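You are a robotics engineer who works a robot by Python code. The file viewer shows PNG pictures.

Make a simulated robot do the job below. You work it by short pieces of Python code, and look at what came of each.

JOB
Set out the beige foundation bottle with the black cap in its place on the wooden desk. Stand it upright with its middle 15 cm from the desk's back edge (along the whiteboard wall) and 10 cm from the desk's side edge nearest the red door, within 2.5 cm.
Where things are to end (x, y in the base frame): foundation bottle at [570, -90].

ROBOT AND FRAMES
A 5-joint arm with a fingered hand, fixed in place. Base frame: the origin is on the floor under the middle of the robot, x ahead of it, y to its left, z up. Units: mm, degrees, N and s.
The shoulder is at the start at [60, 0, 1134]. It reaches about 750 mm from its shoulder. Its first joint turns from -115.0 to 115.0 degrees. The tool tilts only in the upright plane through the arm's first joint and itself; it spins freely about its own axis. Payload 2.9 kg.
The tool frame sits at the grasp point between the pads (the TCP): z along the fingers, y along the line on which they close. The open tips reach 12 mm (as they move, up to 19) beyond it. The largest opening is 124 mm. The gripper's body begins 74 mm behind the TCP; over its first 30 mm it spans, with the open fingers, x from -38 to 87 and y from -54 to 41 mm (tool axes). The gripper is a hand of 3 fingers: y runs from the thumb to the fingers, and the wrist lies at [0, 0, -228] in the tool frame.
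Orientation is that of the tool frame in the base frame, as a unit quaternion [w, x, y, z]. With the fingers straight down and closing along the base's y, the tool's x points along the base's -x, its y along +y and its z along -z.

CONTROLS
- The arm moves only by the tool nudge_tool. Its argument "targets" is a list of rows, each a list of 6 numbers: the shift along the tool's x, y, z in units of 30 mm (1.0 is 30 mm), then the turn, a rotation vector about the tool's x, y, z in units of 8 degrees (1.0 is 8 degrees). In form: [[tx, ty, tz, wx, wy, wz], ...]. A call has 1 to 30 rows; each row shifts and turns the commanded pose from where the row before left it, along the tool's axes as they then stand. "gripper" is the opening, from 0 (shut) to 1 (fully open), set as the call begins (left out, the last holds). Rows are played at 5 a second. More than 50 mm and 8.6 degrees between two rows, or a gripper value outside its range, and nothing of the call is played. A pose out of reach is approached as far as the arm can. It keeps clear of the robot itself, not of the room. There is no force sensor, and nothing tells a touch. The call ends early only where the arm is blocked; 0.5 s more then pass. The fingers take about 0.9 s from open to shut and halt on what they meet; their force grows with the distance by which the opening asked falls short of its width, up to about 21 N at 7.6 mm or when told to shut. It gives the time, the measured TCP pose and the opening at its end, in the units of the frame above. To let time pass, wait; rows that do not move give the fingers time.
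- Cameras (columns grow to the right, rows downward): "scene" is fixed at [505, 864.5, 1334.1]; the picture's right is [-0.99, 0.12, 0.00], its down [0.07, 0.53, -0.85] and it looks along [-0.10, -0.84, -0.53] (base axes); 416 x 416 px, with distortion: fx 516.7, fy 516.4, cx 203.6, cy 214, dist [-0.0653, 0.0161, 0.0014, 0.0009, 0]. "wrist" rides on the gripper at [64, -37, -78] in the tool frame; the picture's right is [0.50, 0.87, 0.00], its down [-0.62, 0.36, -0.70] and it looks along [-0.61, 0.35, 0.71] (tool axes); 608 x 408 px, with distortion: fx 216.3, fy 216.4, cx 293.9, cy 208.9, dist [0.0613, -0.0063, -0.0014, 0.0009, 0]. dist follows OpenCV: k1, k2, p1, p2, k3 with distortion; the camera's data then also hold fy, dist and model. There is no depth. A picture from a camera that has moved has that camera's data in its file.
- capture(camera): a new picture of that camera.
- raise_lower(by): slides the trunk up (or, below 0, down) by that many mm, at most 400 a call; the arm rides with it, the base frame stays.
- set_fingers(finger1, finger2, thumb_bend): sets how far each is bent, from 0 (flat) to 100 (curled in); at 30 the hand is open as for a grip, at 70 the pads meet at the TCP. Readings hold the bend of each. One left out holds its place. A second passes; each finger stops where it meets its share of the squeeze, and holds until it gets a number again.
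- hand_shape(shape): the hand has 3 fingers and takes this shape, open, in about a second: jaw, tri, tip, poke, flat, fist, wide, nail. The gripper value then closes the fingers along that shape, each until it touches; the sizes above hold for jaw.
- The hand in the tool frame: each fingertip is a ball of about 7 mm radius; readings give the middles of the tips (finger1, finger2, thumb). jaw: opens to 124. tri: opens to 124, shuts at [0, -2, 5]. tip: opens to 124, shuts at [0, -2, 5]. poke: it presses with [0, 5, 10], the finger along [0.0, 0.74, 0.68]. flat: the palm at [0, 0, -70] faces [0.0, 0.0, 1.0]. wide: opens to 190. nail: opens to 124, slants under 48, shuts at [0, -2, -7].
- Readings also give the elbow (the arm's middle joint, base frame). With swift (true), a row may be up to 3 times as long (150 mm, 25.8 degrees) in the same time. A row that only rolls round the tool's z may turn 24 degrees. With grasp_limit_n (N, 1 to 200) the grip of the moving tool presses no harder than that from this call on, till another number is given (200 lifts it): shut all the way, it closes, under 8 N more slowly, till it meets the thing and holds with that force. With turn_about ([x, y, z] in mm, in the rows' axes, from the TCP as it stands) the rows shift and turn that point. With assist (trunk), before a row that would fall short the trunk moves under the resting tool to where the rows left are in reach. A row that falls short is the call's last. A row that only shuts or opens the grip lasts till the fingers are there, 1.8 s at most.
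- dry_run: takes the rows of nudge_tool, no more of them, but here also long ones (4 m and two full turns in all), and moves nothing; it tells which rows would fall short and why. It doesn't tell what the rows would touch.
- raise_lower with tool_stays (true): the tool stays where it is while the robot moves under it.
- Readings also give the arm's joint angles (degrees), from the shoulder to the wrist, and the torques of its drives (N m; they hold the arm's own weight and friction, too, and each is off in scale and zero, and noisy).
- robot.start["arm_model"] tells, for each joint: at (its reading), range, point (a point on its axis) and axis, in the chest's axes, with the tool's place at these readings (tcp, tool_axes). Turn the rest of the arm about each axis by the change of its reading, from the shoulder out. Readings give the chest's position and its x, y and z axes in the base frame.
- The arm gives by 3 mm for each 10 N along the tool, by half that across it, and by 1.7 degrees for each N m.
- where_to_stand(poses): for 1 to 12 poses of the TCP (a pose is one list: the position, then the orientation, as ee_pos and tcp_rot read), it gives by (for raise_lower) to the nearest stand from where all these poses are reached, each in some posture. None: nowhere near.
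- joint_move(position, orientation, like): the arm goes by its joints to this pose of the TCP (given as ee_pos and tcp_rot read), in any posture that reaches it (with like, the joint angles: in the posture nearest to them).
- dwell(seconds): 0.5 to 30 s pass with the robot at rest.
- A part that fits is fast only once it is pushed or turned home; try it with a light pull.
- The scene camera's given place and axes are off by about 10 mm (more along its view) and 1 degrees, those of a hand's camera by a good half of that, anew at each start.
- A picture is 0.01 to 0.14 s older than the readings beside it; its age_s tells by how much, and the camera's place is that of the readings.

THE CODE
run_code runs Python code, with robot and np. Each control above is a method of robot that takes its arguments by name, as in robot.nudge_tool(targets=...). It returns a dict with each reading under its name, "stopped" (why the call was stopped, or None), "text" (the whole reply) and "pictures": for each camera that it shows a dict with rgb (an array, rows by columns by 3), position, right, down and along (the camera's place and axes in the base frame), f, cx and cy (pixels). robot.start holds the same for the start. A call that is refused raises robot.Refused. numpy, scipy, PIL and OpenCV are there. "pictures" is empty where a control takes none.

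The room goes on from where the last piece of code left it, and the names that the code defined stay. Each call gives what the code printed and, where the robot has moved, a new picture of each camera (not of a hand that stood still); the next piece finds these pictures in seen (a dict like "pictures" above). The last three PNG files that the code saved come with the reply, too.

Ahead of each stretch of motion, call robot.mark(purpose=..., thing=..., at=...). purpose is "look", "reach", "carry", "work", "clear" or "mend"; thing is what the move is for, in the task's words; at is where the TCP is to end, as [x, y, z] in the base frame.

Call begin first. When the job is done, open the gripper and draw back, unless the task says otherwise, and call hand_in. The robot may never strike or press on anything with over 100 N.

Request:
begin()

```text
The code runs in /workdir/runs/start0.
t: 0.0
ee_pos: [336.6, 264.2, 1025.6]
tcp_rot: [0.0, 0.001, 1.0, 0.0]
width: 124.0
shape: jaw
bend: [30.0, 30.0, 30.0]
fingertips: [[59.5, 34.5, 4.2], [-58.7, 34.5, 5.1], [0.0, -69.4, 5.4]]
joint angles: [-43.6, 31.6, 0.0, 96.0, 0.0, 52.3, -46.4]
joint torques: [-1.15, -11.07, 1.06, -2.14, 0.04, -0.01, 0.08]
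elbow: [191.3, 124.7, 1365.3]
trunk travel left (down, up): [-675.0, 315.0]
chest position: [1.5, 3.1, 1133.6]
chest axes: [[1.0, -0.0002, -0.0003], [0.0002, 1.0, -0.0022], [0.0003, 0.0022, 1.0]]
at 0 s; pictures: scene, wrist
```

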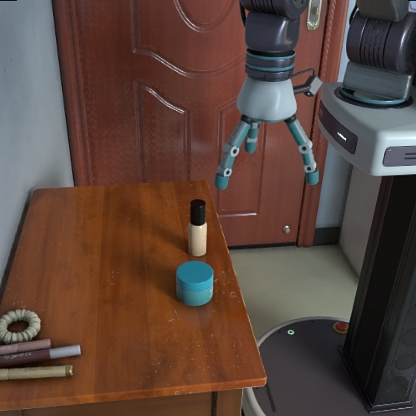

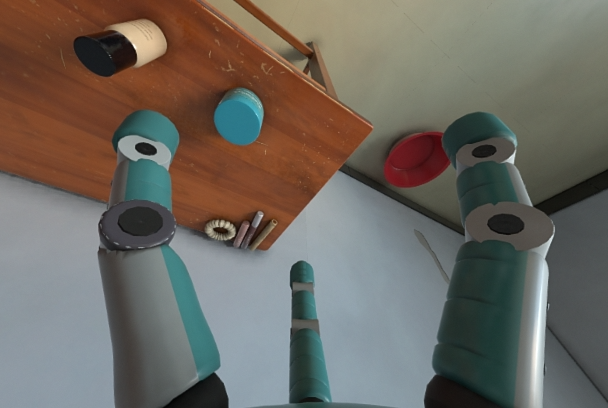

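```python
import numpy as np, cv2
from PIL import Image
S=robot.start
print({k:v for k,v in S.items() if k not in('pictures','text')})
for n,p in S['pictures'].items():
    print(n,{k:v for k,v in p.items() if k!='rgb'})
    Image.fromarray(p['rgb']).resize((p['rgb'].shape[1]*3,p['rgb'].shape[0]*3),Image.LANCZOS).save(n+'_big.png')
```

```text
{'stopped': None, 't': 0.0, 'ee_pos': [336.6, 264.2, 1025.6], 'tcp_rot': [0.0, 0.001, 1.0, 0.0], 'width': 124.0, 'shape': 'jaw', 'bend': [30.0, 30.0, 30.0], 'fingertips': [[59.5, 34.5, 4.2], [-58.7, 34.5, 5.1], [0.0, -69.4, 5.4]], 'joint angles': [-43.6, 31.6, 0.0, 96.0, 0.0, 52.3, -46.4], 'joint torques': [-1.15, -11.07, 1.06, -2.14, 0.04, -0.01, 0.08], 'elbow': [191.3, 124.7, 1365.3], 'trunk travel left (down, up)': [-675.0, 315.0], 'chest position': [1.5, 3.1, 1133.6], 'chest axes': [[1.0, -0.0002, -0.0003], [0.0002, 1.0, -0.0022], [0.0003, 0.0022, 1.0]], 'arm_model': {'at': [-43.55, 31.64, 0.0, 96.03, 0.0, 52.29, -46.44], 'range': [[-112.0, 112.0], [-18.0, 155.0], [0.0, 0.0], [2.0, 147.0], [0.0, 0.0], [-115.0, 115.0], [-172.0, 172.0]], 'point': [[59.7, -2.3, -99.9], [59.7, -2.5, 0.1], [93.2, 29.2, 75.2], [191.7, 122.5, 233.3], [247.8, 175.9, 215.3], [336.1, 260.0, 121.5], [336.1, 260.2, 51.5]], 'axis': [[0.0003, 0.0022, -1.0], [-0.689, 0.7248, 0.0014], [0.0, 0.0, 0.0], [-0.689, 0.7248, 0.0014], [0.0, 0.0, 0.0], [-0.689, 0.7248, 0.0014], [0.0009, 0.0028, -1.0]], 'slides': [False, False, False, False, False, False, False], 'tcp': [336.3, 260.7, -106.7], 'tool_axes': [[-1.0, 0.0002, -0.0009], [0.0002, 1.0, 0.0028], [0.0009, 0.0028, -1.0]]}}
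scene {'position': array([ 505. ,  864.5, 1334.1]), 'right': array([-0.9925,  0.1219,  0.    ]), 'down': array([ 0.0651,  0.5304, -0.8453]), 'along': array([-0.103 , -0.839 , -0.5343]), 'f': 516.7, 'cx': 203.6, 'cy': 214.0, 'fy': 516.4, 'dist': array([-0.0653,  0.0161,  0.0014,  0.0009,  0.    ]), 'model': 'radial', 'age_s': 0.021}
wrist {'position': array([ 274.9,  228.7, 1103.1]), 'right': array([-0.4999,  0.866 , -0.0027]), 'down': array([0.617 , 0.3582, 0.7006]), 'along': array([ 0.6077,  0.3487, -0.7135]), 'f': 216.3, 'cx': 293.9, 'cy': 208.9, 'fy': 216.4, 'dist': array([ 0.0613, -0.0063, -0.0014,  0.0009,  0.    ]), 'model': 'radial', 'age_s': 0.02}
at 0 s; pictures: scene_big.png, wrist_big.png
```

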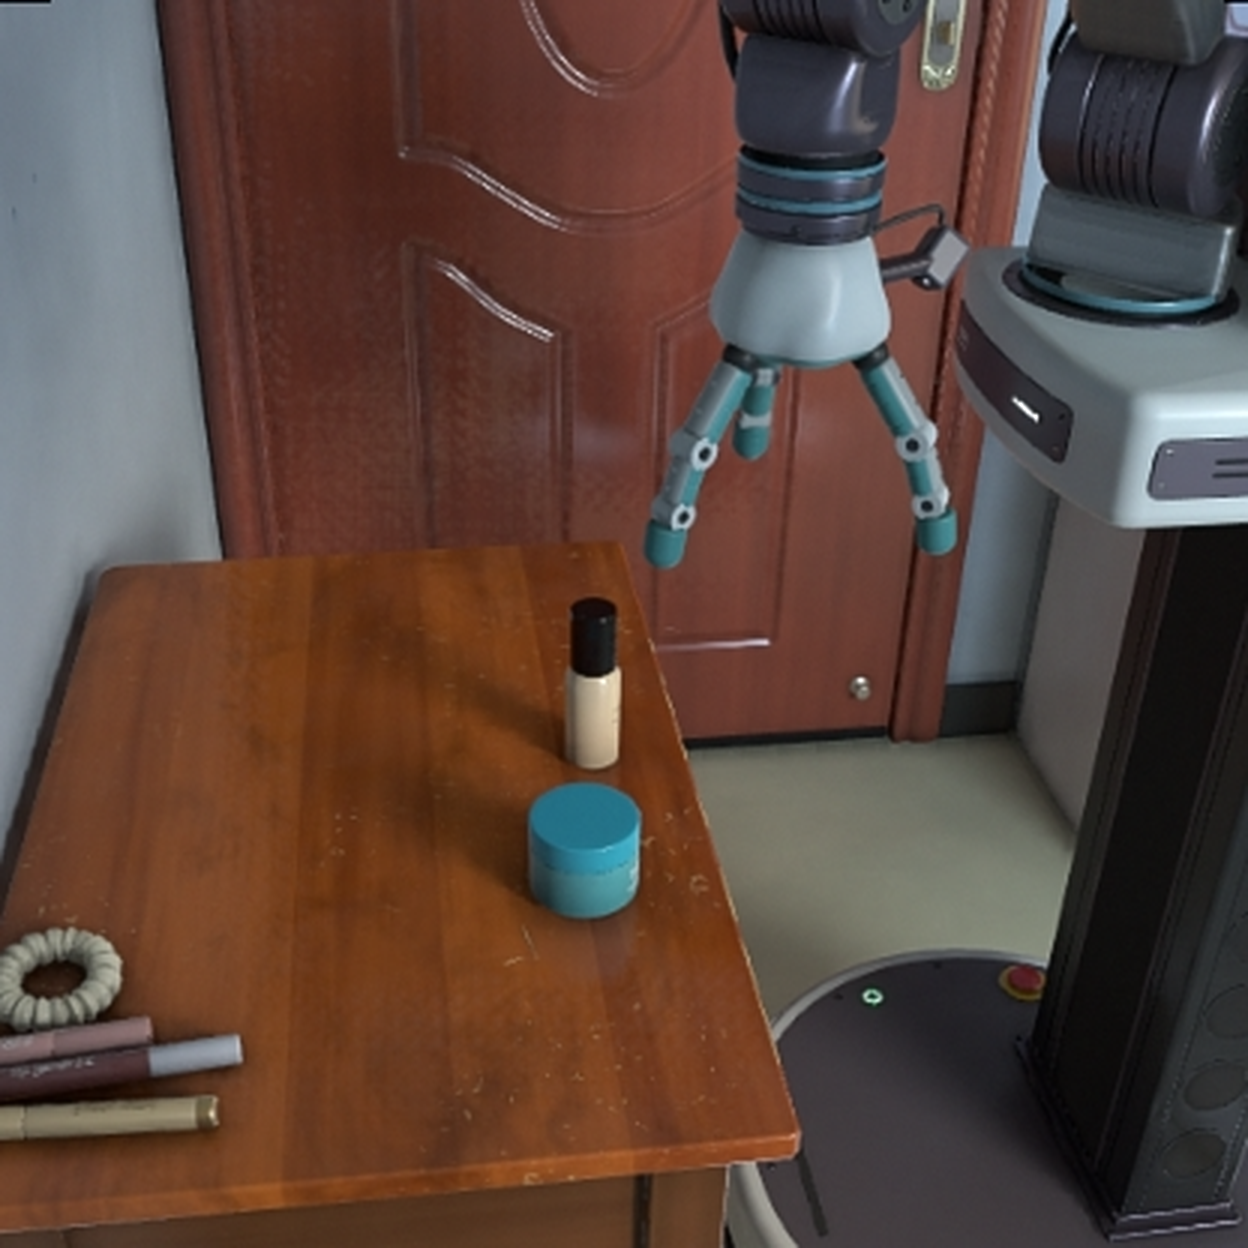

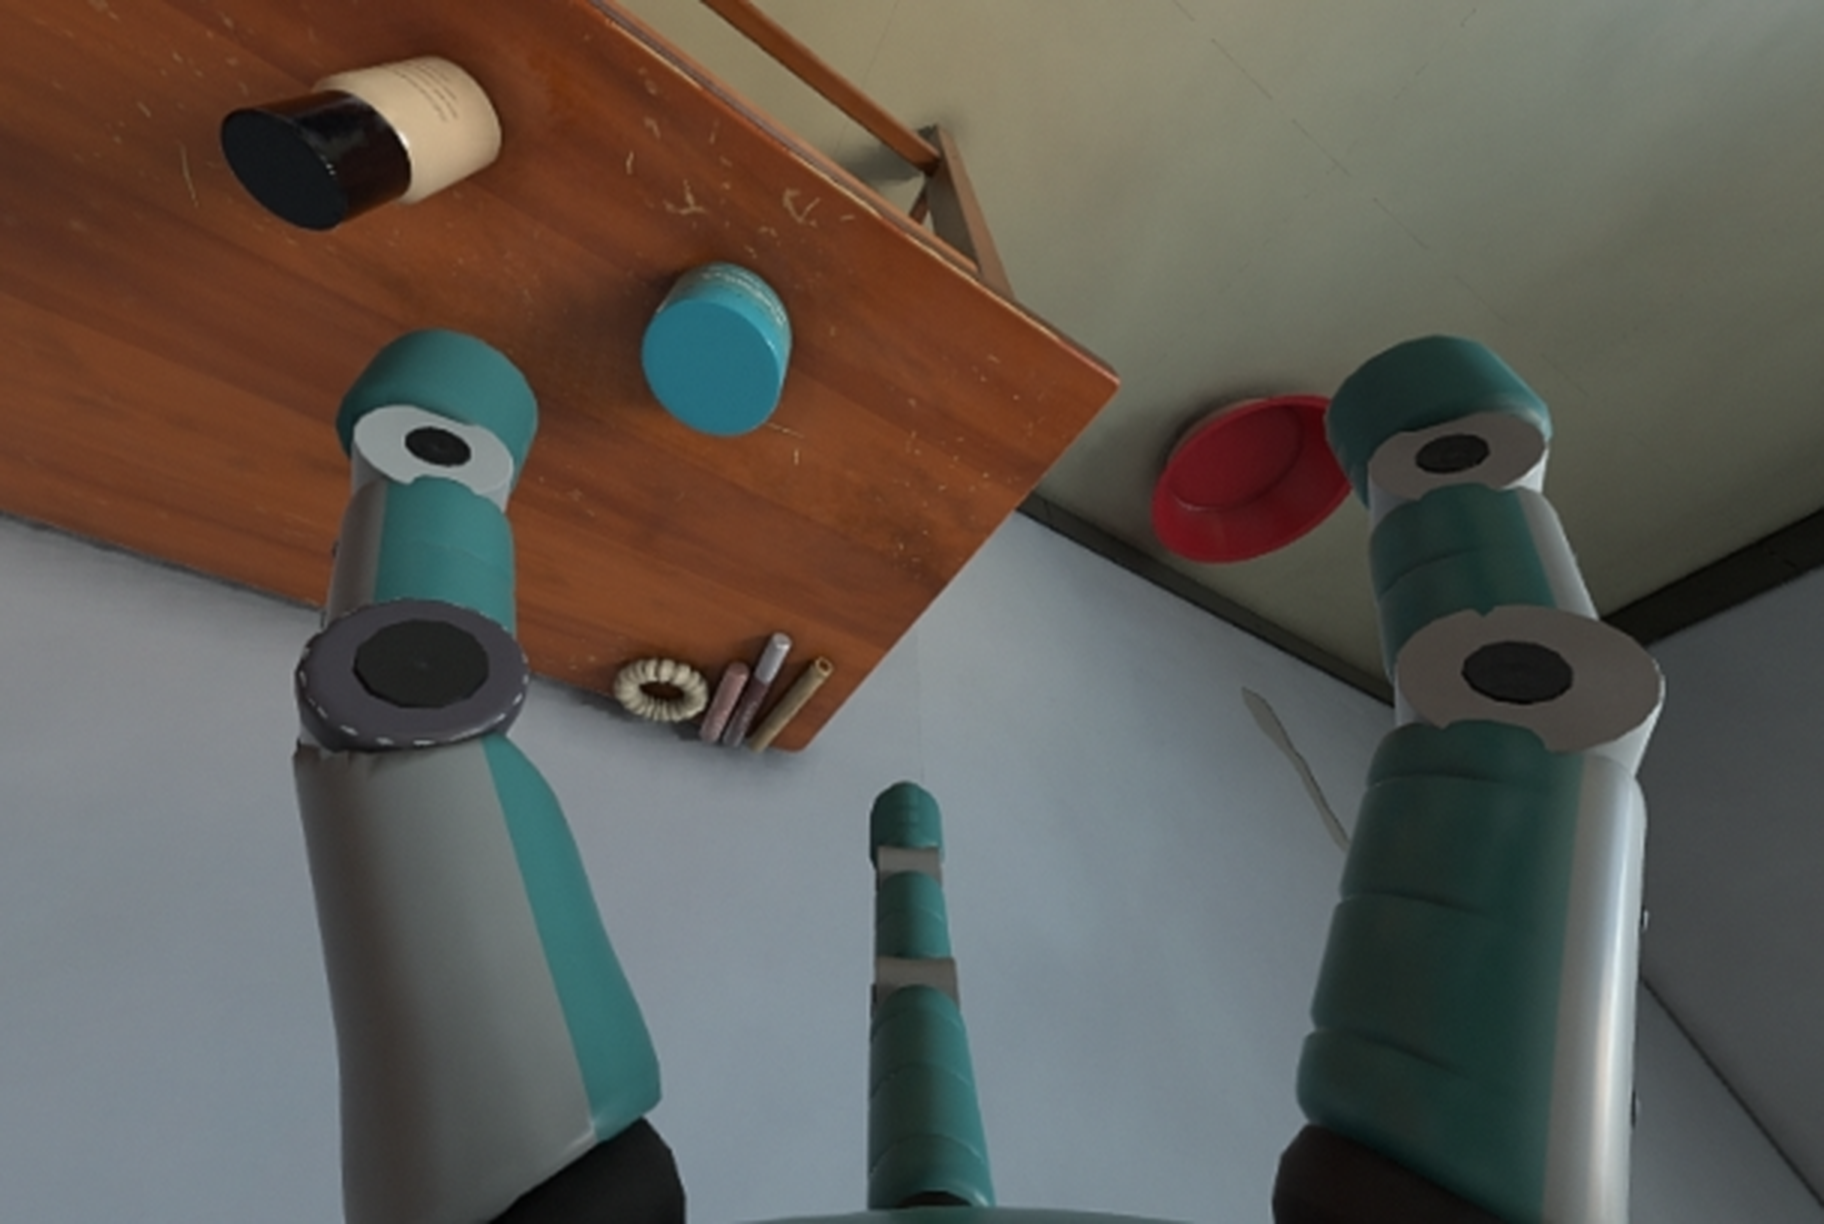

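```python
def ray(p,u,v):
    K=np.array([[p['f'],0,p['cx']],[0,p['fy'],p['cy']],[0,0,1.]])
    x,y=cv2.undistortPointsIter(np.array([[[u,v]]],float),K,np.array(p['dist'],float),None,None,(3,100,1e-9))[0,0] if hasattr(cv2,'undistortPointsIter') else cv2.undistortPoints(np.array([[[u,v]]],float),K,np.array(p['dist'],float))[0,0]
    d=x*p['right']+y*p['down']+p['along']
    return np.array(p['position'],float),d/np.linalg.norm(d)
def proj(p,X):
    X=np.atleast_2d(X)-p['position']
    c=np.stack([X@p['right'],X@p['down'],X@p['along']],1)
    K=np.array([[p['f'],0,p['cx']],[0,p['fy'],p['cy']],[0,0,1.]])
    return cv2.projectPoints(c,np.zeros(3),np.zeros(3),K,np.array(p['dist'],float))[0][:,0]
def tri(rs):
    A=sum(np.eye(3)-np.outer(d,d) for o,d in rs); b=sum((np.eye(3)-np.outer(d,d))@o for o,d in rs)
    X=np.linalg.solve(A,b)
    return X,[round(float(np.linalg.norm(np.cross(X-o,d))),1) for o,d in rs]
def onz(r,z):
    o,d=r; return o+d*(z-o[2])/d[2]
def B(u,v,s=3): return ((u+.5)/s-.5,(v+.5)/s-.5)
sc=S['pictures']['scene']; w0=S['pictures']['wrist']
for n,a,b in [('cap',(594,607),(283,168)),('jar',(584,816),(712,365)),('corner',(798,1135),(1118,378)),('scr',(57,972),(660,688)),('pen',(215,1110),(823,664)),('pen2',(241,1048),(780,640)),('scratch',(700,883),(800,205))]:
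    print(n,tri([ray(sc,*B(*a)),ray(w0,*B(*b))]))
ee=np.array(S['ee_pos'])
for t in S['fingertips']:
    X=ee+np.array([-t[0],t[1],-t[2]]); print(X,(proj(sc,X)+.5)*3-.5,(proj(w0,X)+.5)*3-.5)
Image.fromarray(sc['rgb'][185:315,160:240]).resize((800,1300),Image.BICUBIC).save('a.png')
Image.fromarray(w0['rgb'][0:100,60:190]).resize((1300,1000),Image.BICUBIC).save('b.png')
```

```text
cap (array([414.39940361,  89.27807014, 859.10232413]), [8.3, 8.3])
jar (array([431.8922058 , 218.76115556, 807.26706535]), [10.3, 10.3])
corner (array([352.50695591, 405.29479402, 765.84177452]), [10.3, 10.3])
scr (array([710.724516  , 270.20774522, 773.35027711]), [7.3, 7.3])
pen (array([621.60605912, 368.73001525, 773.01736614]), [7.6, 7.6])
pen2 (array([613.45912247, 330.23833975, 772.39275665]), [6.7, 6.7])
scratch (array([367.33735212, 228.61332119, 763.75396171]), [11.2, 11.2])
[ 277.1  298.7 1021.4] [[976.8465682  525.71582622]] [[1362.32151762  379.86190164]]
[ 395.3  298.7 1020.5] [[706.40415998 543.14983748]] [[885.46657489 800.34936038]]
[ 336.6  194.8 1020.2] [[788.88948967 434.39653022]] [[407.43838243 372.00833251]]
at 0 s; pictures: a.png, b.png
```

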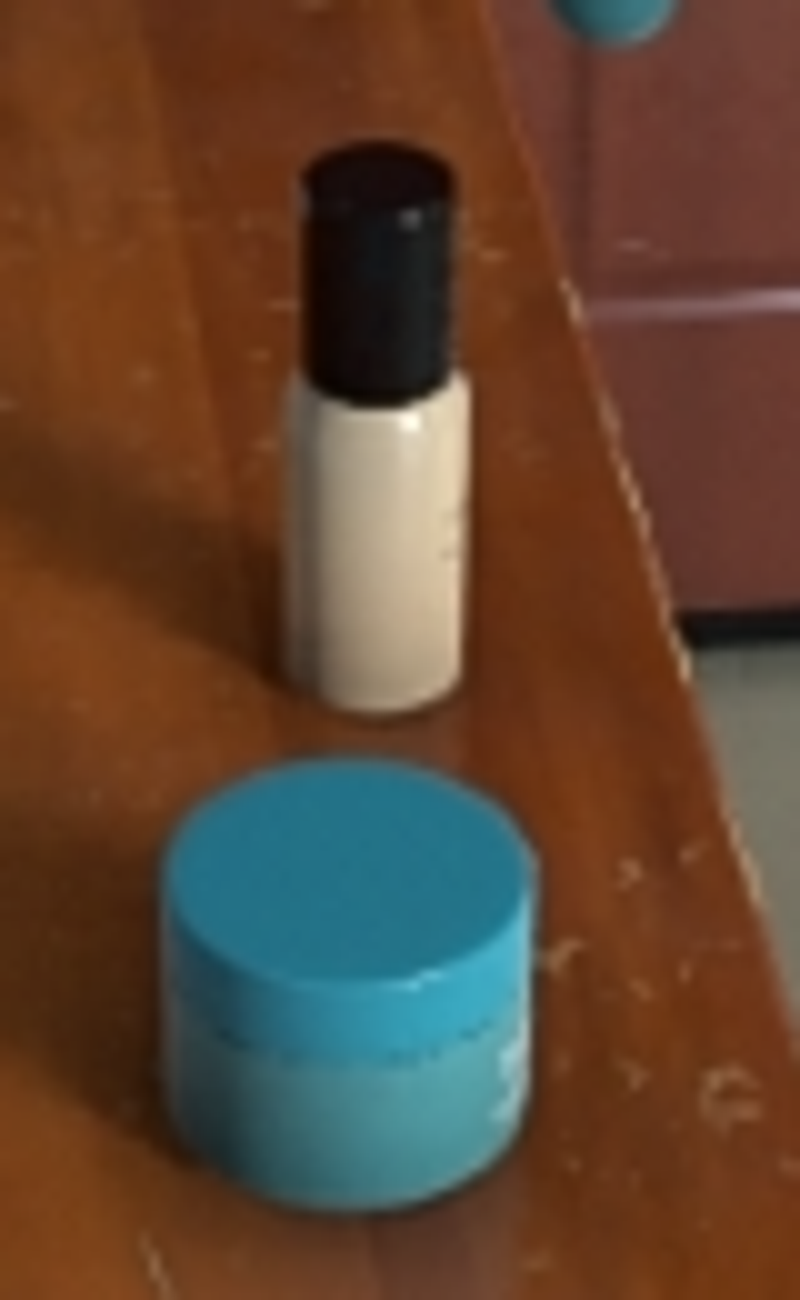

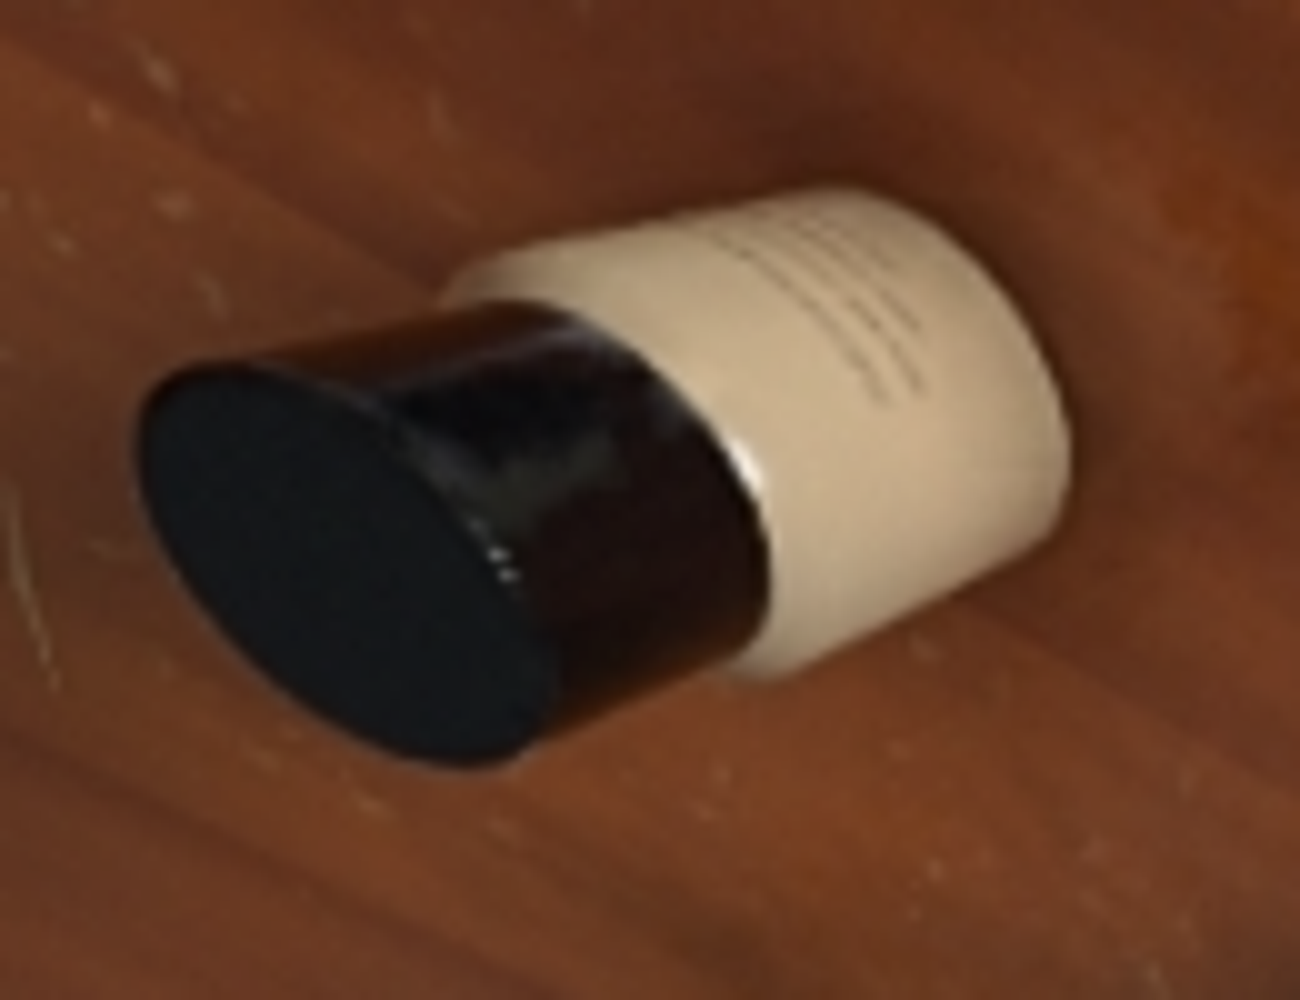

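```python
from scipy.spatial.transform import Rotation as Rot
def q2R(q): return Rot.from_quat([q[1],q[2],q[3],q[0]]).as_matrix()
def R2q(R):
    q=Rot.from_matrix(R).as_quat(); return [float(q[3]),float(q[0]),float(q[1]),float(q[2])]
R0=np.diag([-1.,1,-1])
def Rz(a): return Rot.from_euler('z',a,degrees=True).as_matrix()
q=R2q(R0)
for poses in ([[414,89,810]+q,[414,89,900]+q,[570,-90,810]+q,[570,-90,900]+q],[[570,-90,810]+q],[[570,-90,810]+q,[570,-90,850]+q]):
    print(robot.where_to_stand(poses=poses)['text'])
d=R0.T@(np.array([570,-90,810])-ee)/30
print(robot.dry_run(targets=[list(d)+[0,0,0]])['text'])
Image.fromarray(sc['rgb'][105:200,205:330]).resize((1250,950),Image.BICUBIC).save('a.png')
```

```text
by: None
by: None
by: None
every row is in reach
fingertips at the last pose, as now bent (base frame): [[511.0, -56.0, 806.0], [629.0, -56.0, 806.0], [570.0, -159.0, 806.0]]
at 0 s; pictures: scene, wrist, a.png
```

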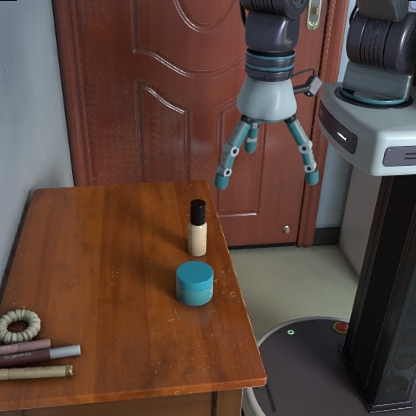

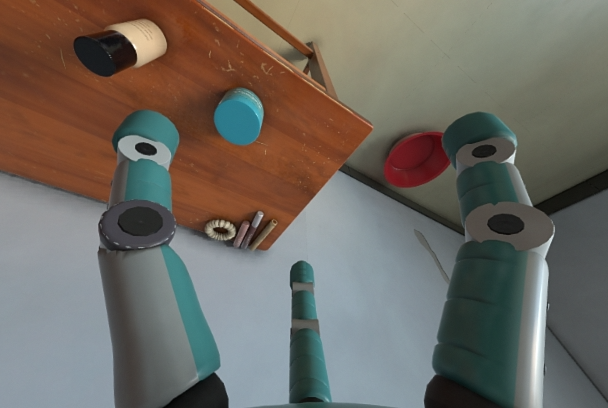

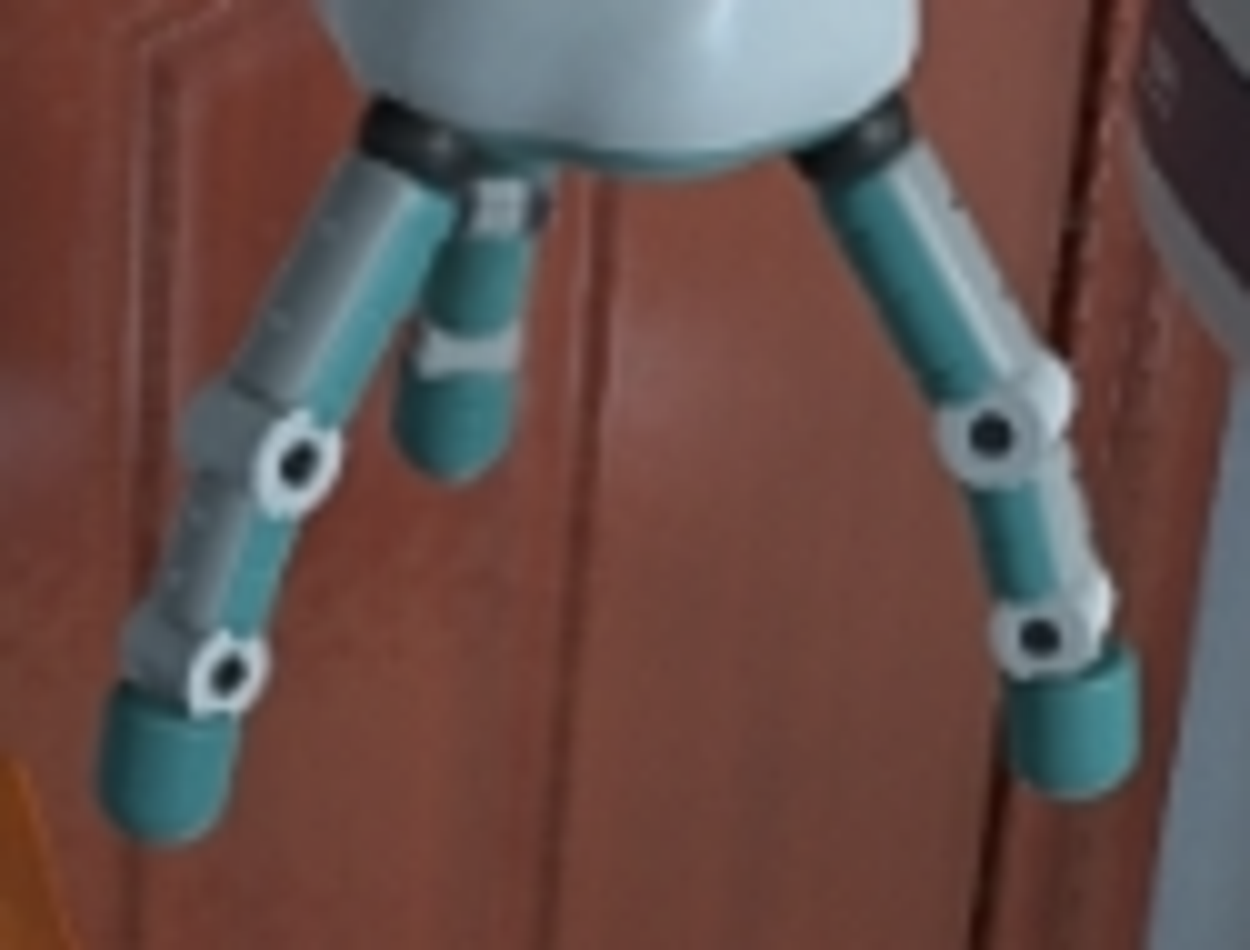

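```python
for x,z in [(570,810),(575,810),(580,810),(590,810),(570,850),(570,900),(570,800)]:
    d=R0.T@(np.array([x,-90,z])-ee)/30
    print(x,z,robot.dry_run(targets=[list(d)+[0,0,0]])['text'].split('fingertips')[0])
def tilted(pos,tilt,yaw=0):
    az=np.degrees(np.arctan2(pos[1],pos[0]-60))
    return Rz(az)@Rot.from_euler('y',-tilt,degrees=True).as_matrix()@Rz(-az+yaw)@R0
for t in (0,3,5,8,12):
    print(t,robot.where_to_stand(poses=[[570,-90,810]+R2q(tilted([570,-90],t))])['text'])
for x in (414,500,540,550,560):
    print(x,robot.where_to_stand(poses=[[x,-90,810]+q])['text'])
```

```text
570 810 every row is in reach

575 810 would fall short: row 1 (row 1: the arm is stretched; short by 9.0 mm and 0.0 degrees; the last pose is in reach with the trunk moved by -50.0 mm; with assist the robot looks for a place from which the rows are in reach)

580 810 would fall short: row 1 (row 1: the arm is stretched; short by 13.0 mm and 0.0 degrees; no clear posture reaches the last pose from here; with assist the robot looks for a place from which the rows are in reach)

590 810 would fall short: row 1 (row 1: the arm is stretched; short by 29.0 mm and 0.0 degrees; no clear posture reaches the last pose from here; with assist the robot looks for a place from which the rows are in reach)

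570 850 every row is in reach

570 900 every row is in reach

570 800 would fall short: row 1 (row 1: the arm is stretched; short by 4.0 mm and 0.0 degrees; the last pose is in reach with the trunk moved by -50.0 mm; with assist the robot looks for a place from which the rows are in reach)

0 by: None
3 by: None
5 by: -100.0
8 by: -100.0
12 by: -100.0
414 by: 0.0
500 by: -100.0
540 by: -100.0
550 by: None
560 by: None
at 0 s; pictures: scene, wrist
```

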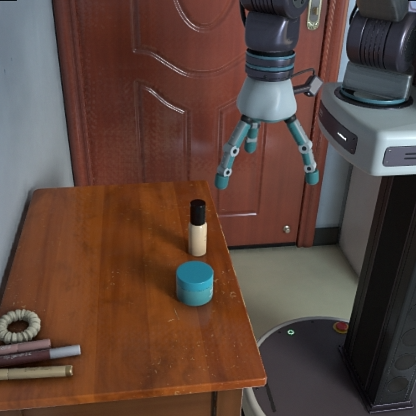

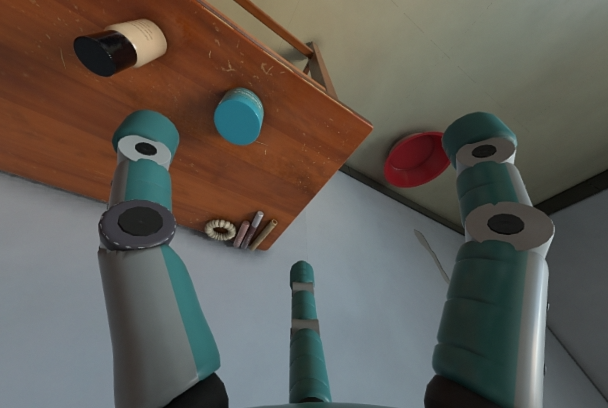

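```python
from scipy.optimize import least_squares
def adj(p,e):
    # e: shift (cam axes, mm), turn (cam axes, deg)
    C=np.stack([p['right'],p['down'],p['along']],1)
    U,_,Vt=np.linalg.svd(C); C=U@Vt
    C2=C@Rot.from_rotvec(np.radians(e[3:])).as_matrix()
    o=dict(p); o['position']=np.array(p['position'])+C@e[:3]; o['right'],o['down'],o['along']=C2.T
    return o
def Z(u,v,x0,y0,s=10): return (x0+(u+.5)/s-.5,y0+(v+.5)/s-.5)
views={'s':(sc,'s'),'w0':(w0,'w')}
obs={'cap':{'s':Z(380,180,160,185),'w0':Z(345,565,60,0)},
 'jar':{'s':Z(349,872,160,185),'w0':B(712,365)},
 'corner':{'s':B(798,1135),'w0':B(1118,378)},
 'scr':{'s':B(57,972),'w0':B(660,688)},
 'pen':{'s':B(215,1110),'w0':B(823,664)},
 'pen2':{'s':B(241,1048),'w0':B(780,640)},
 'scratch':{'s':Z(730,1095,160,185),'w0':B(800,205)},
 'scratch2':{'s':Z(560,955,160,185),'w0':B(686,203)}}
ondesk=['corner','scratch','scratch2']
def tips(r): return [np.array(r['ee_pos'])+q2R(r['tcp_rot'])@np.array(t) for t in r['fingertips']]
T=tips(S)
known=[('s',T[0],Z(1076,738,205,105),.7),('s',T[1],Z(163,783,205,105),.7),('s',T[2],Z(452,428,205,105),.7),('w0',T[1],B(905,813),1.5),('w0',T[0],B(1393,390),5)]
def BA(verbose=True):
    names=list(obs)
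    X0=[tri([ray(views[v][0],*uv) for v,uv in obs[n].items()])[0] for n in names]
    def f(x):
        E={'s':x[:6],'w':x[6:12]}; zd=x[12]; P=x[13:].reshape(-1,3)
        V={k:adj(p,E[c]) for k,(p,c) in views.items()}
        r=[x[:6]/[7,7,12,.8,.8,.8],x[6:12]/[4,4,6,.5,.5,.5]]
        for n,X in zip(names,P):
            for v,uv in obs[n].items(): r.append((proj(V[v],X)[0]-uv)/.7)
            if n in ondesk: r.append([(X[2]-zd)/.7])
        for v,X,uv,s in known: r.append((proj(V[v],X)[0]-uv)/s)
        return np.concatenate(r)
    s=least_squares(f,np.r_[np.zeros(12),762,np.ravel(X0)],loss='soft_l1')
    sd=np.sqrt(np.diag(np.linalg.inv(s.jac.T@s.jac)))
    if verbose:
        print('scene',s.x[:6].round(2),'wrist',s.x[6:12].round(2),'desk',s.x[12].round(1),sd[12].round(1),'rms',np.sqrt(np.mean(s.fun**2)).round(2))
        for i,n in enumerate(names): print(n,s.x[13+3*i:16+3*i].round(1),sd[13+3*i:16+3*i].round(1))
    return s.x[:6],s.x[6:12],s.x[12],dict(zip(names,s.x[13:].reshape(-1,3)))
es,ew,zd,P=BA()
s2=adj(sc,es)
for n,uv in [('far front corner',B(620,542)),('far back corner',B(102,568)),('bottle front foot',Z(375,715,160,185)),('back edge',B(0,915))]:
    print(n,onz(ray(s2,*uv),zd).round(1))
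```

```text
scene [ 4.58 -2.51  5.97  0.08  1.19 -0.42] wrist [-4.39 -1.61 -0.21  0.29 -0.05  0.02] desk 770.0 3.4 rms 0.48
cap [398.3  98.6 873.2] [2.  3.5 3.1]
jar [416.8 217.5 816.2] [2.1 2.4 3.2]
corner [341.4 400.4 769.8] [2.  2.4 3.4]
scr [689.5 265.6 779.2] [4.4 3.5 4.5]
pen [604.6 361.6 777.1] [3.4 2.9 4.1]
pen2 [595.4 324.3 777.3] [3.4 3.1 4.2]
scratch [354.8 226.6 770.2] [2.  2.6 3.5]
scratch2 [378.3 185.1 770. ] [2.2 2.9 3.5]
far front corner [ 343.2 -167.6  770. ]
far back corner [ 728.2 -169.   770. ]
bottle front foot [400.1 114.9 770. ]
back edge [730.1 208.4 770. ]
at 0 s; pictures: none, as the robot has not moved
```

```python
def tilted(pos,tilt,yaw=0):
    az=np.degrees(np.arctan2(pos[1]-1,pos[0]-61))
    return Rz(az)@Rot.from_euler('y',-tilt,degrees=True).as_matrix()@Rz(-az+yaw)@R0
cmd={'p':ee.copy(),'R':q2R(S['tcp_rot'])}
def rows_for(poses):
    p,R=cmd['p'].copy(),cmd['R'].copy(); rows=[]
    for p2,R2 in poses:
        rows.append([float(v) for v in np.r_[R.T@(np.array(p2)-p)/30,np.degrees(Rot.from_matrix(R.T@R2).as_rotvec())/8]])
        p,R=np.array(p2,float),R2
    return rows
def go(poses,**kw):
    r=robot.nudge_tool(targets=rows_for(poses),**kw)
    cmd['p'],cmd['R']=np.array(poses[-1][0],float),poses[-1][1]
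    print(r['text']); return r
def ease(n): 
    t=np.arange(1,n+1)/n; return (1-np.cos(np.pi*t))/2
def bez(pts,t):
    pts=[np.array(p,float) for p in pts]
    while len(pts)>1: pts=[a*(1-t)+b*t for a,b in zip(pts,pts[1:])]
    return pts[0]
pre=[394,97,930]
path=[]
for t in ease(10):
    p=bez([ee,[385,120,1000],pre],t); path.append((p,tilted(p,6*t,0)))
print(robot.dry_run(targets=rows_for(path))['text'])
robot.mark(purpose='reach',thing='beige foundation bottle',at=pre)
r1=go(path,gripper=0.7)
```

```text
every row is in reach
fingertips at the last pose, as now bent (base frame): [[336.0, 131.0, 921.0], [453.0, 131.0, 933.0], [395.0, 28.0, 924.0]]
t: 2.5
ee_pos: [394.9, 98.3, 930.3]
tcp_rot: [0.05, -0.001, 0.999, 0.014]
width: 83.0
shape: jaw
bend: [42.0, 42.0, 44.0]
fingertips: [[43.5, 24.6, 4.8], [-42.7, 24.5, 5.1], [-0.3, -50.7, 4.7]]
joint angles: [-16.2, 36.5, 0.0, 119.4, 0.0, 18.1, -74.0]
joint torques: [-1.19, -9.88, 1.07, -1.58, 0.04, -0.01, 0.04]
elbow: [253.3, 58.2, 1350.8]
joints allow a turn about the tool's z of: [240.0, -90.0]
trunk travel left (down, up): [-675.0, 315.0]
chest position: [1.0, 0.8, 1134.4]
chest axes: [[1.0, 0.0, -0.0005], [0.0, 1.0, -0.0015], [0.0005, 0.0015, 1.0]]
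at 2 s; pictures: scene, wrist
```

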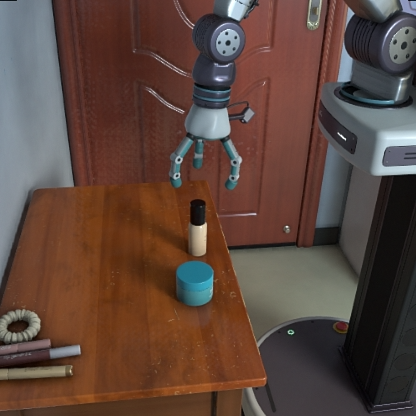

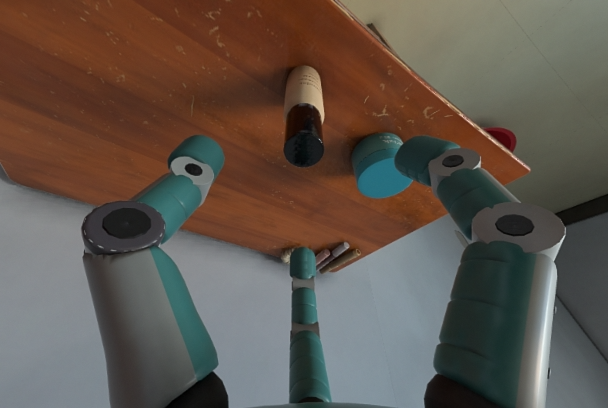

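```python
w1=seen['wrist']; s1=seen['scene']
Image.fromarray(w1['rgb']).resize((608*3,408*3),Image.LANCZOS).save('wrist_big.png')
Image.fromarray(w1['rgb'][50:210,270:450]).resize((1440,1280),Image.BICUBIC).save('b.png')
Image.fromarray(s1['rgb'][130:260,150:260]).resize((1100,1300),Image.BICUBIC).save('a.png')
a=adj(w1,ew)
for n,X in P.items(): print(n,(proj(a,X)[0]+.5)*3-.5)
```

```text
cap [903.69424871 442.35630063]
jar [1158.73778318  531.9445345 ]
corner [1604.07451839  506.68341975]
scr [891.83351171 771.49982498]
pen [1077.94271277  756.02323894]
pen2 [1043.83977269  734.86883965]
scratch [1292.91300467  332.4372858 ]
scratch2 [1149.28004178  332.76306847]
at 2 s; pictures: wrist_big.png, b.png, a.png
```

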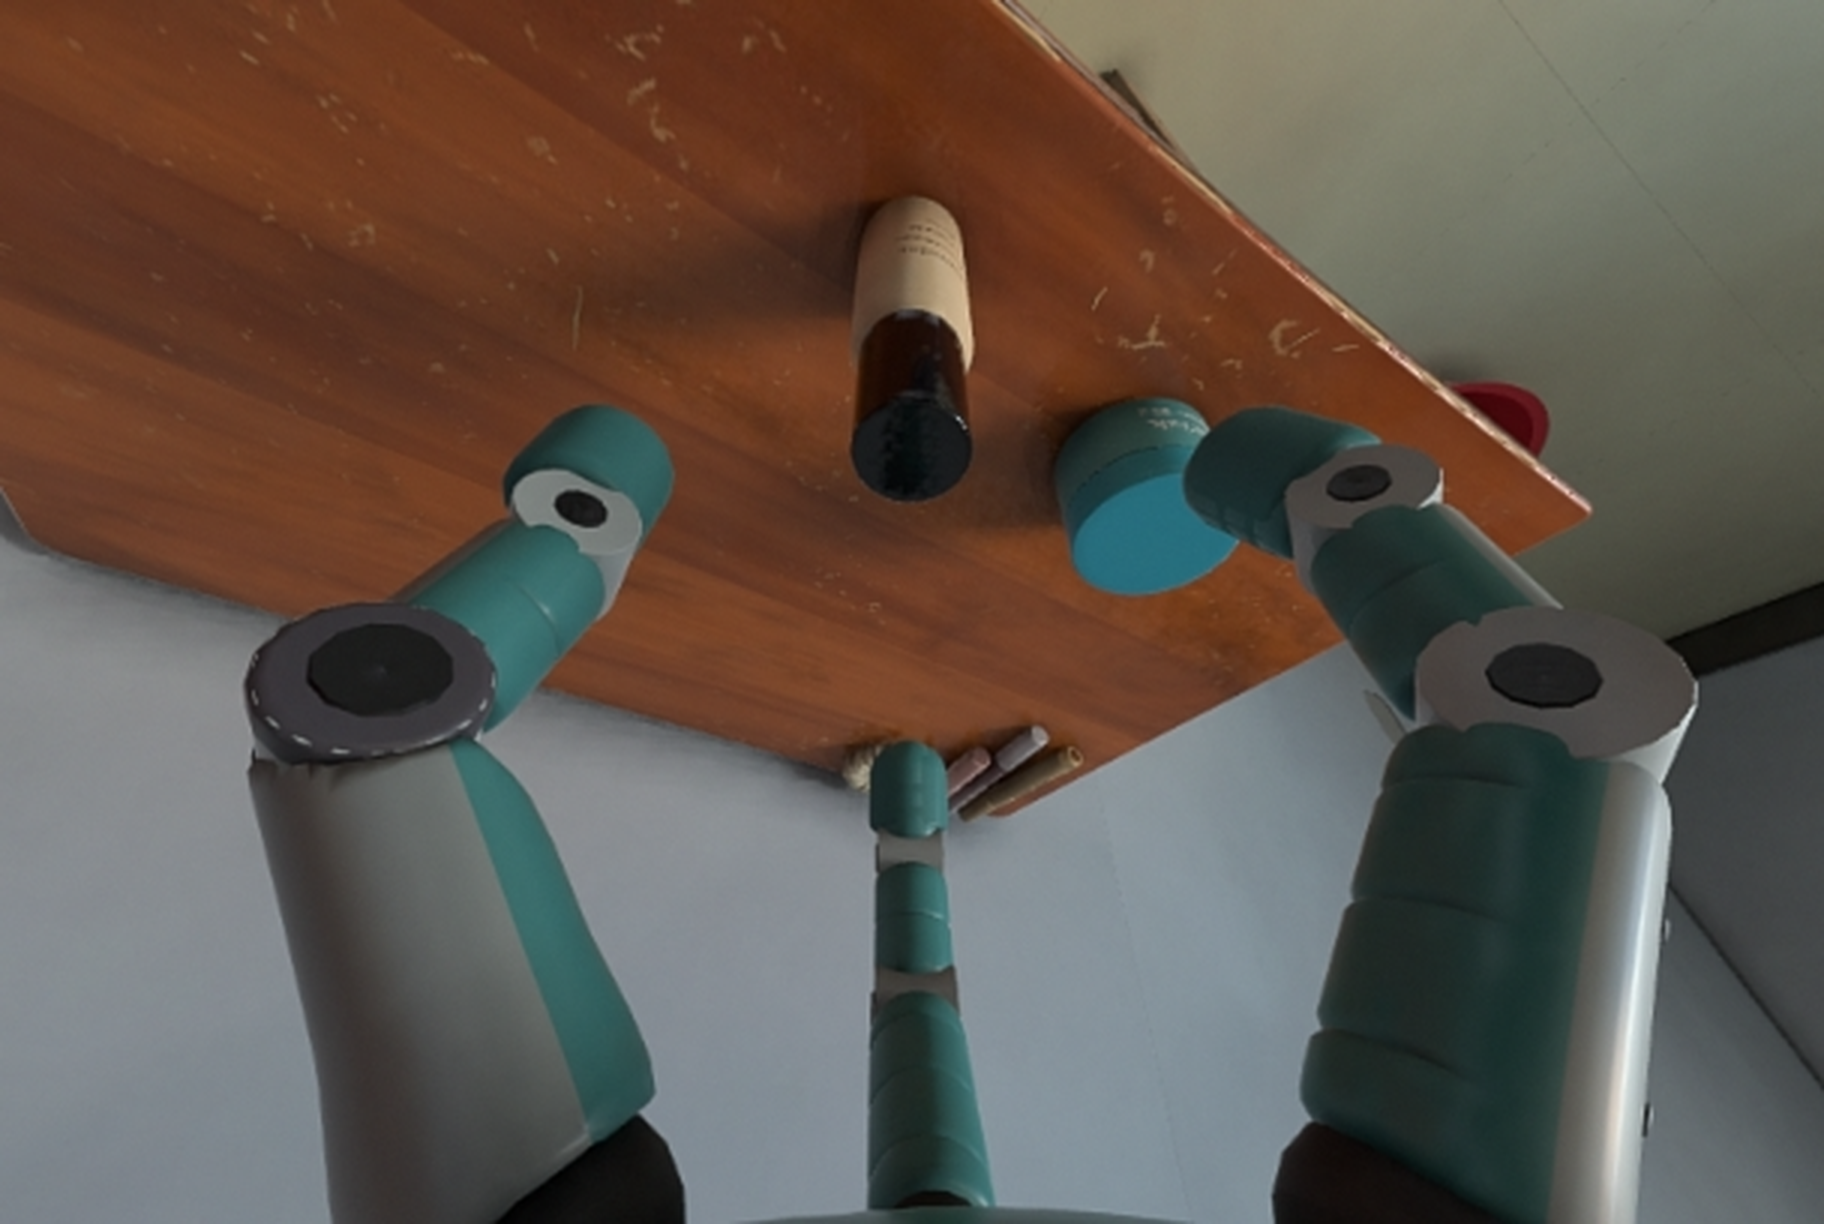

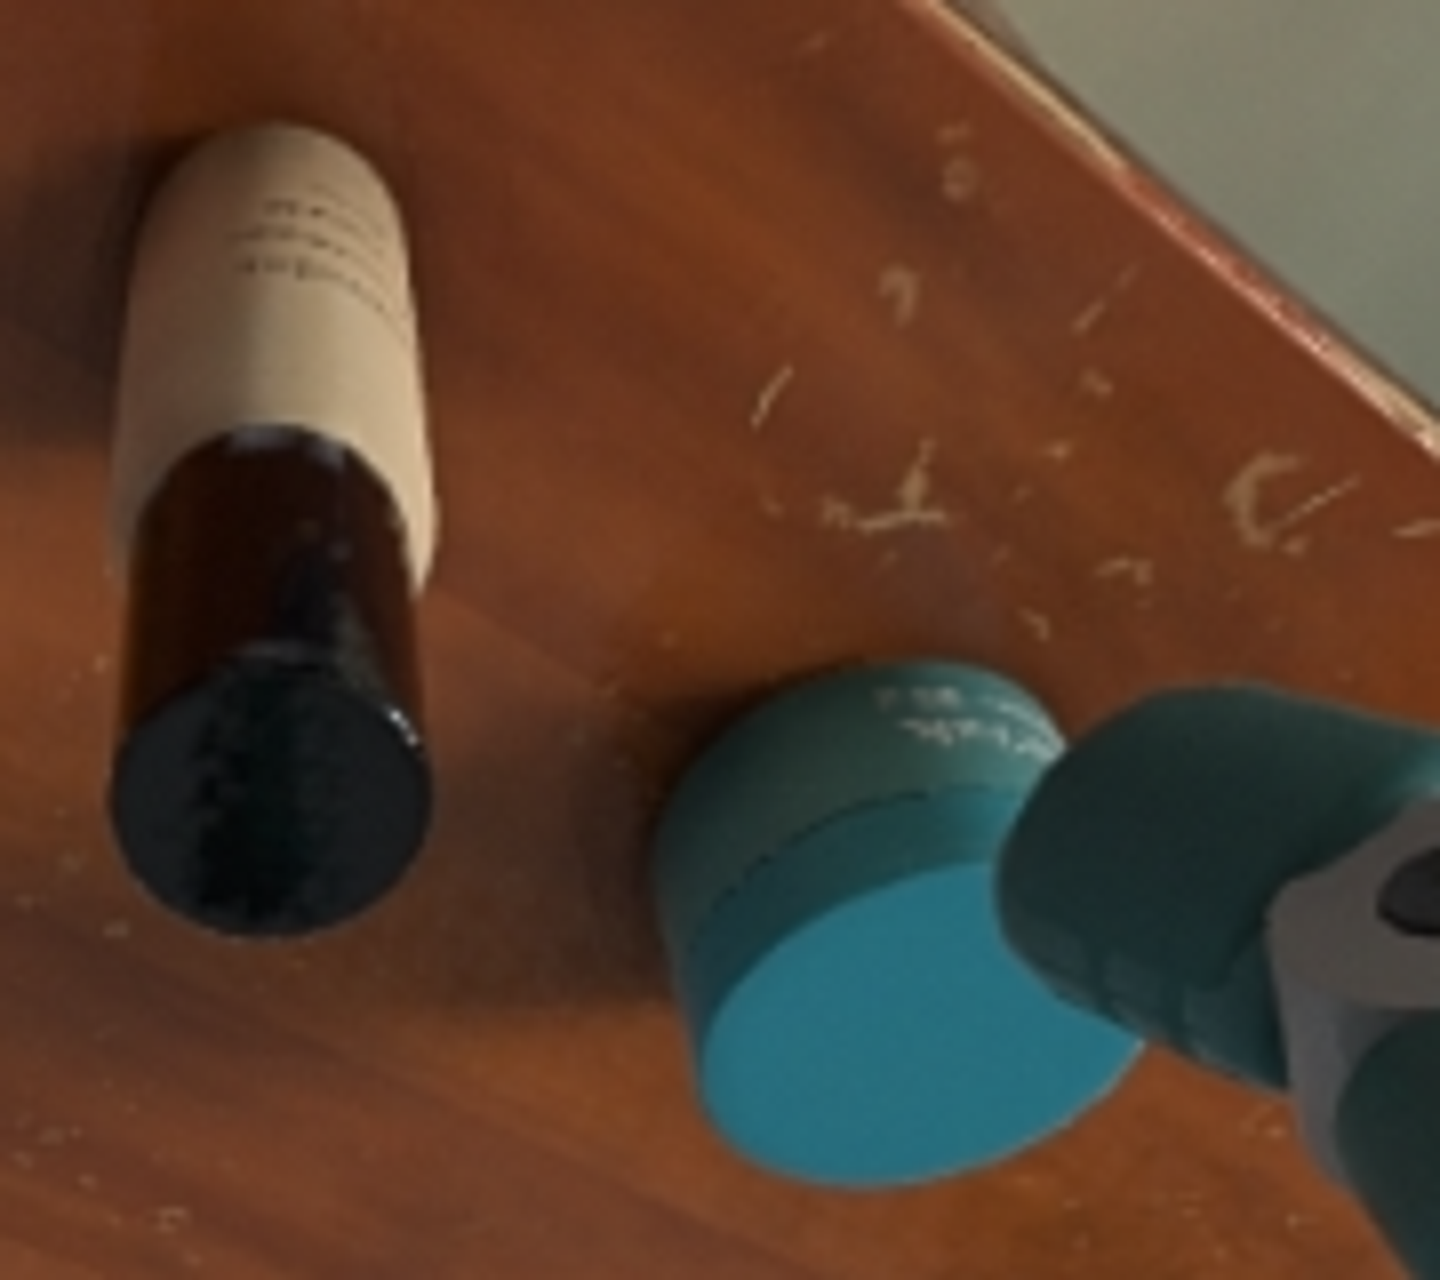

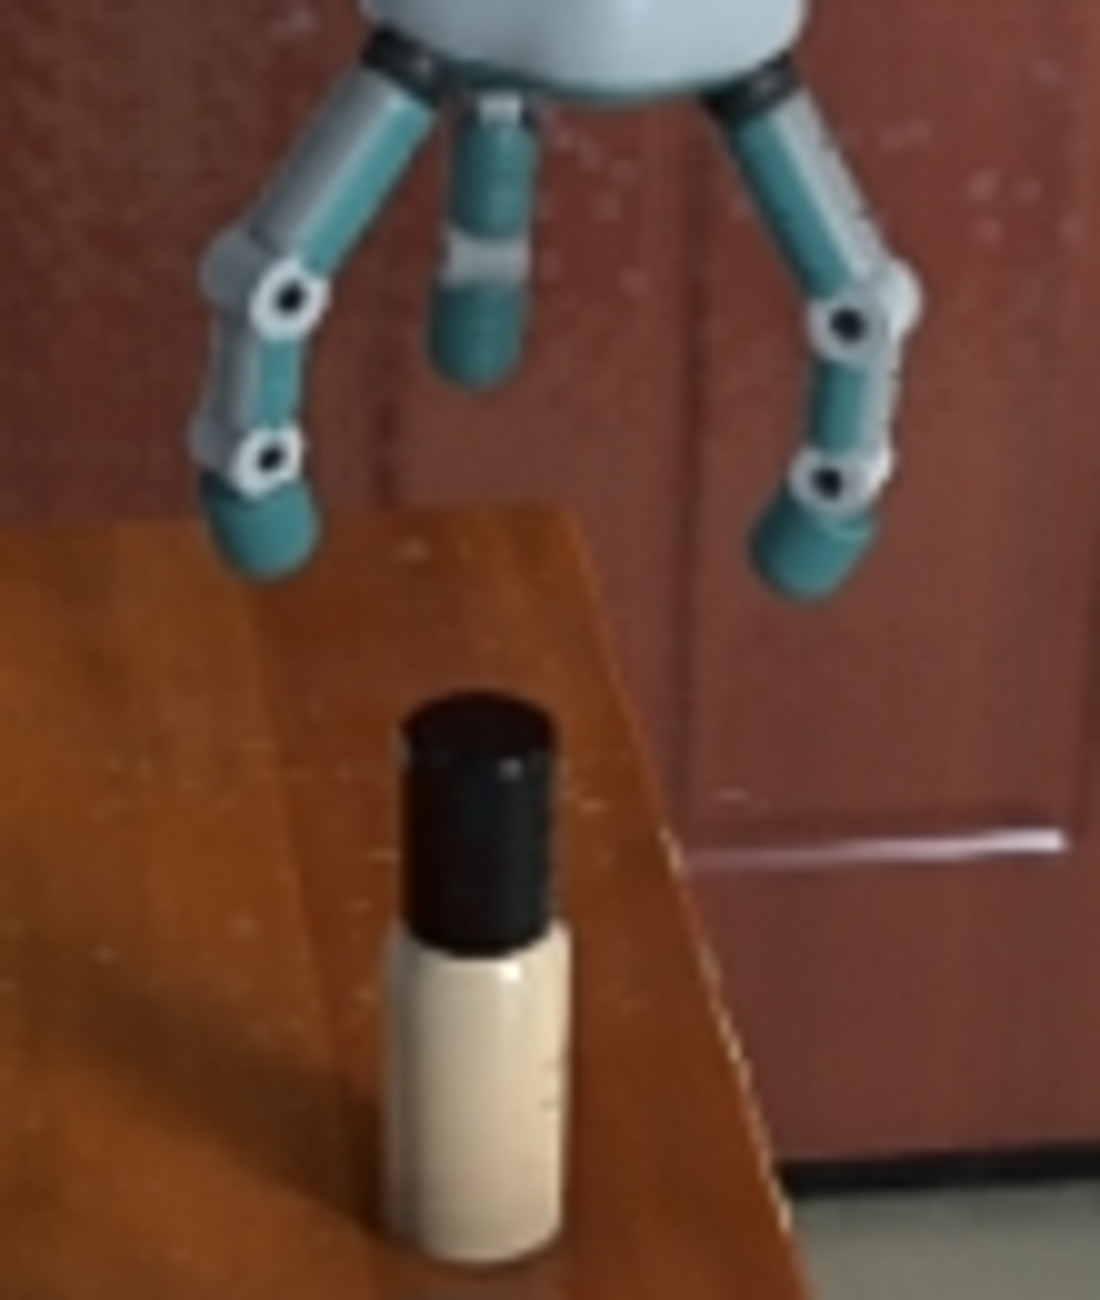

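```python
views['w1']=(w1,'w')
Zb=lambda u,v:Z(u,v,270,50,8)
obs['cap']['w1']=Zb(270,797)
obs['corner']['w1']=B(1591,510)
obs['pen']['w1']=B(1073,757); obs['pen2']['w1']=B(1038,735)
obs['scratch']['w1']=Zb(1272,503); obs['scratch2']['w1']=Zb(912,500)
obs['jar']['w1']=Zb(932,1022)
obs['sc3']={'w0':B(630,163),'w1':Zb(772,397)}
obs['sc4']={'w0':B(186,172),'w1':B(577,316)}
obs['sc5']={'w0':B(652,127),'w1':Zb(900,290)}
ondesk+=['sc3','sc4','sc5']
T1=tips(r1)
known+=[('s',T1[0],Z(802,553,150,130),.7),('s',T1[1],Z(265,533,150,130),.7),('s',T1[2],Z(475,343,150,130),.7),('w1',T1[1],B(908,776),1.5)]
es,ew,zd,P=BA()
s2=adj(sc,es); a=adj(w1,ew)
for n,uv in [('far front corner',B(620,542)),('far back corner',B(102,568)),('bottle front foot',Z(375,715,160,185)),('back edge',B(0,915))]:
    print(n,onz(ray(s2,*uv),zd).round(1))
for uv in [B(3,492),B(30,540),B(60,556),B(290,614),B(560,690),B(830,765)]: print('w1 edge',onz(ray(a,*uv),zd).round(1))
c=P['cap']
for z in (zd,zd+50,zd+60,zd+65,c[2]):
    for r_ in (13.5,16.5):
        ring=np.array([[c[0]+r_*np.cos(t),c[1]+r_*np.sin(t),z] for t in np.linspace(0,6.283,60)])
        u=(proj(s2,ring)-[160,185]+.5)*10; u2=(proj(a,ring)-[270,50]+.5)*8
        print(round(z),r_,u.min(0).round(),u.max(0).round(),u2.min(0).round(),u2.max(0).round())
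```

```text
scene [ 5.85  0.66  1.76  0.34  1.03 -0.38] wrist [-6.81 -2.49 -1.49 -0.01  0.43 -0.05] desk 770.2 1.2 rms 0.66
cap [398.5  99.1 874.3] [1.1 1.1 1.1]
jar [416.8 217.8 816.7] [1.3 1.2 1.3]
corner [342.2 401.3 769.7] [1.9 1.8 1.3]
scr [691.1 267.7 780.5] [2.5 2.3 2.9]
pen [606.3 363.3 778. ] [2.2 1.9 2.2]
pen2 [597.4 325.4 777.7] [2.2 1.8 2.1]
scratch [356.1 226.4 770.3] [1.4 1.4 1.3]
scratch2 [378.7 185.8 770.5] [1.4 1.3 1.2]
sc3 [378.2 161.3 770.2] [1.4 1.2 1.3]
sc4 [475.9  11.2 770.1] [1.5 1.3 1.3]
sc5 [362.  165.7 770.1] [1.3 1.2 1.3]
far front corner [ 344.4 -172.8  770.2]
far back corner [ 732.5 -174.5  770.2]
bottle front foot [401.4 113.5 770.2]
back edge [732.9 208.2 770.2]
w1 edge [ 687.4 -180.   770.2]
w1 edge [ 720.1 -180.2  770.2]
w1 edge [ 727.1 -172.2  770.2]
w1 edge [723.  -86.9 770.2]
w1 edge [725.   46.3 770.2]
w1 edge [723.3 234.3 770.2]
770 13.5 [308. 625.] [454. 712.] [154. 144.] [379. 395.]
770 16.5 [292. 616.] [471. 722.] [129. 112.] [404. 420.]
820 13.5 [308. 401.] [459. 484.] [136. 340.] [399. 607.]
820 16.5 [291. 392.] [476. 494.] [107. 306.] [429. 633.]
830 13.5 [308. 355.] [460. 437.] [132. 388.] [404. 657.]
830 16.5 [291. 346.] [477. 447.] [101. 354.] [435. 683.]
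835 13.5 [308. 331.] [460. 414.] [129. 414.] [406. 684.]
835 16.5 [291. 322.] [477. 423.] [ 99. 379.] [438. 710.]
874 13.5 [309. 143.] [464. 223.] [108. 650.] [431. 928.]
874 16.5 [291. 135.] [482. 232.] [ 72. 614.] [468. 954.]
at 2 s; pictures: none, as the robot has not moved
```

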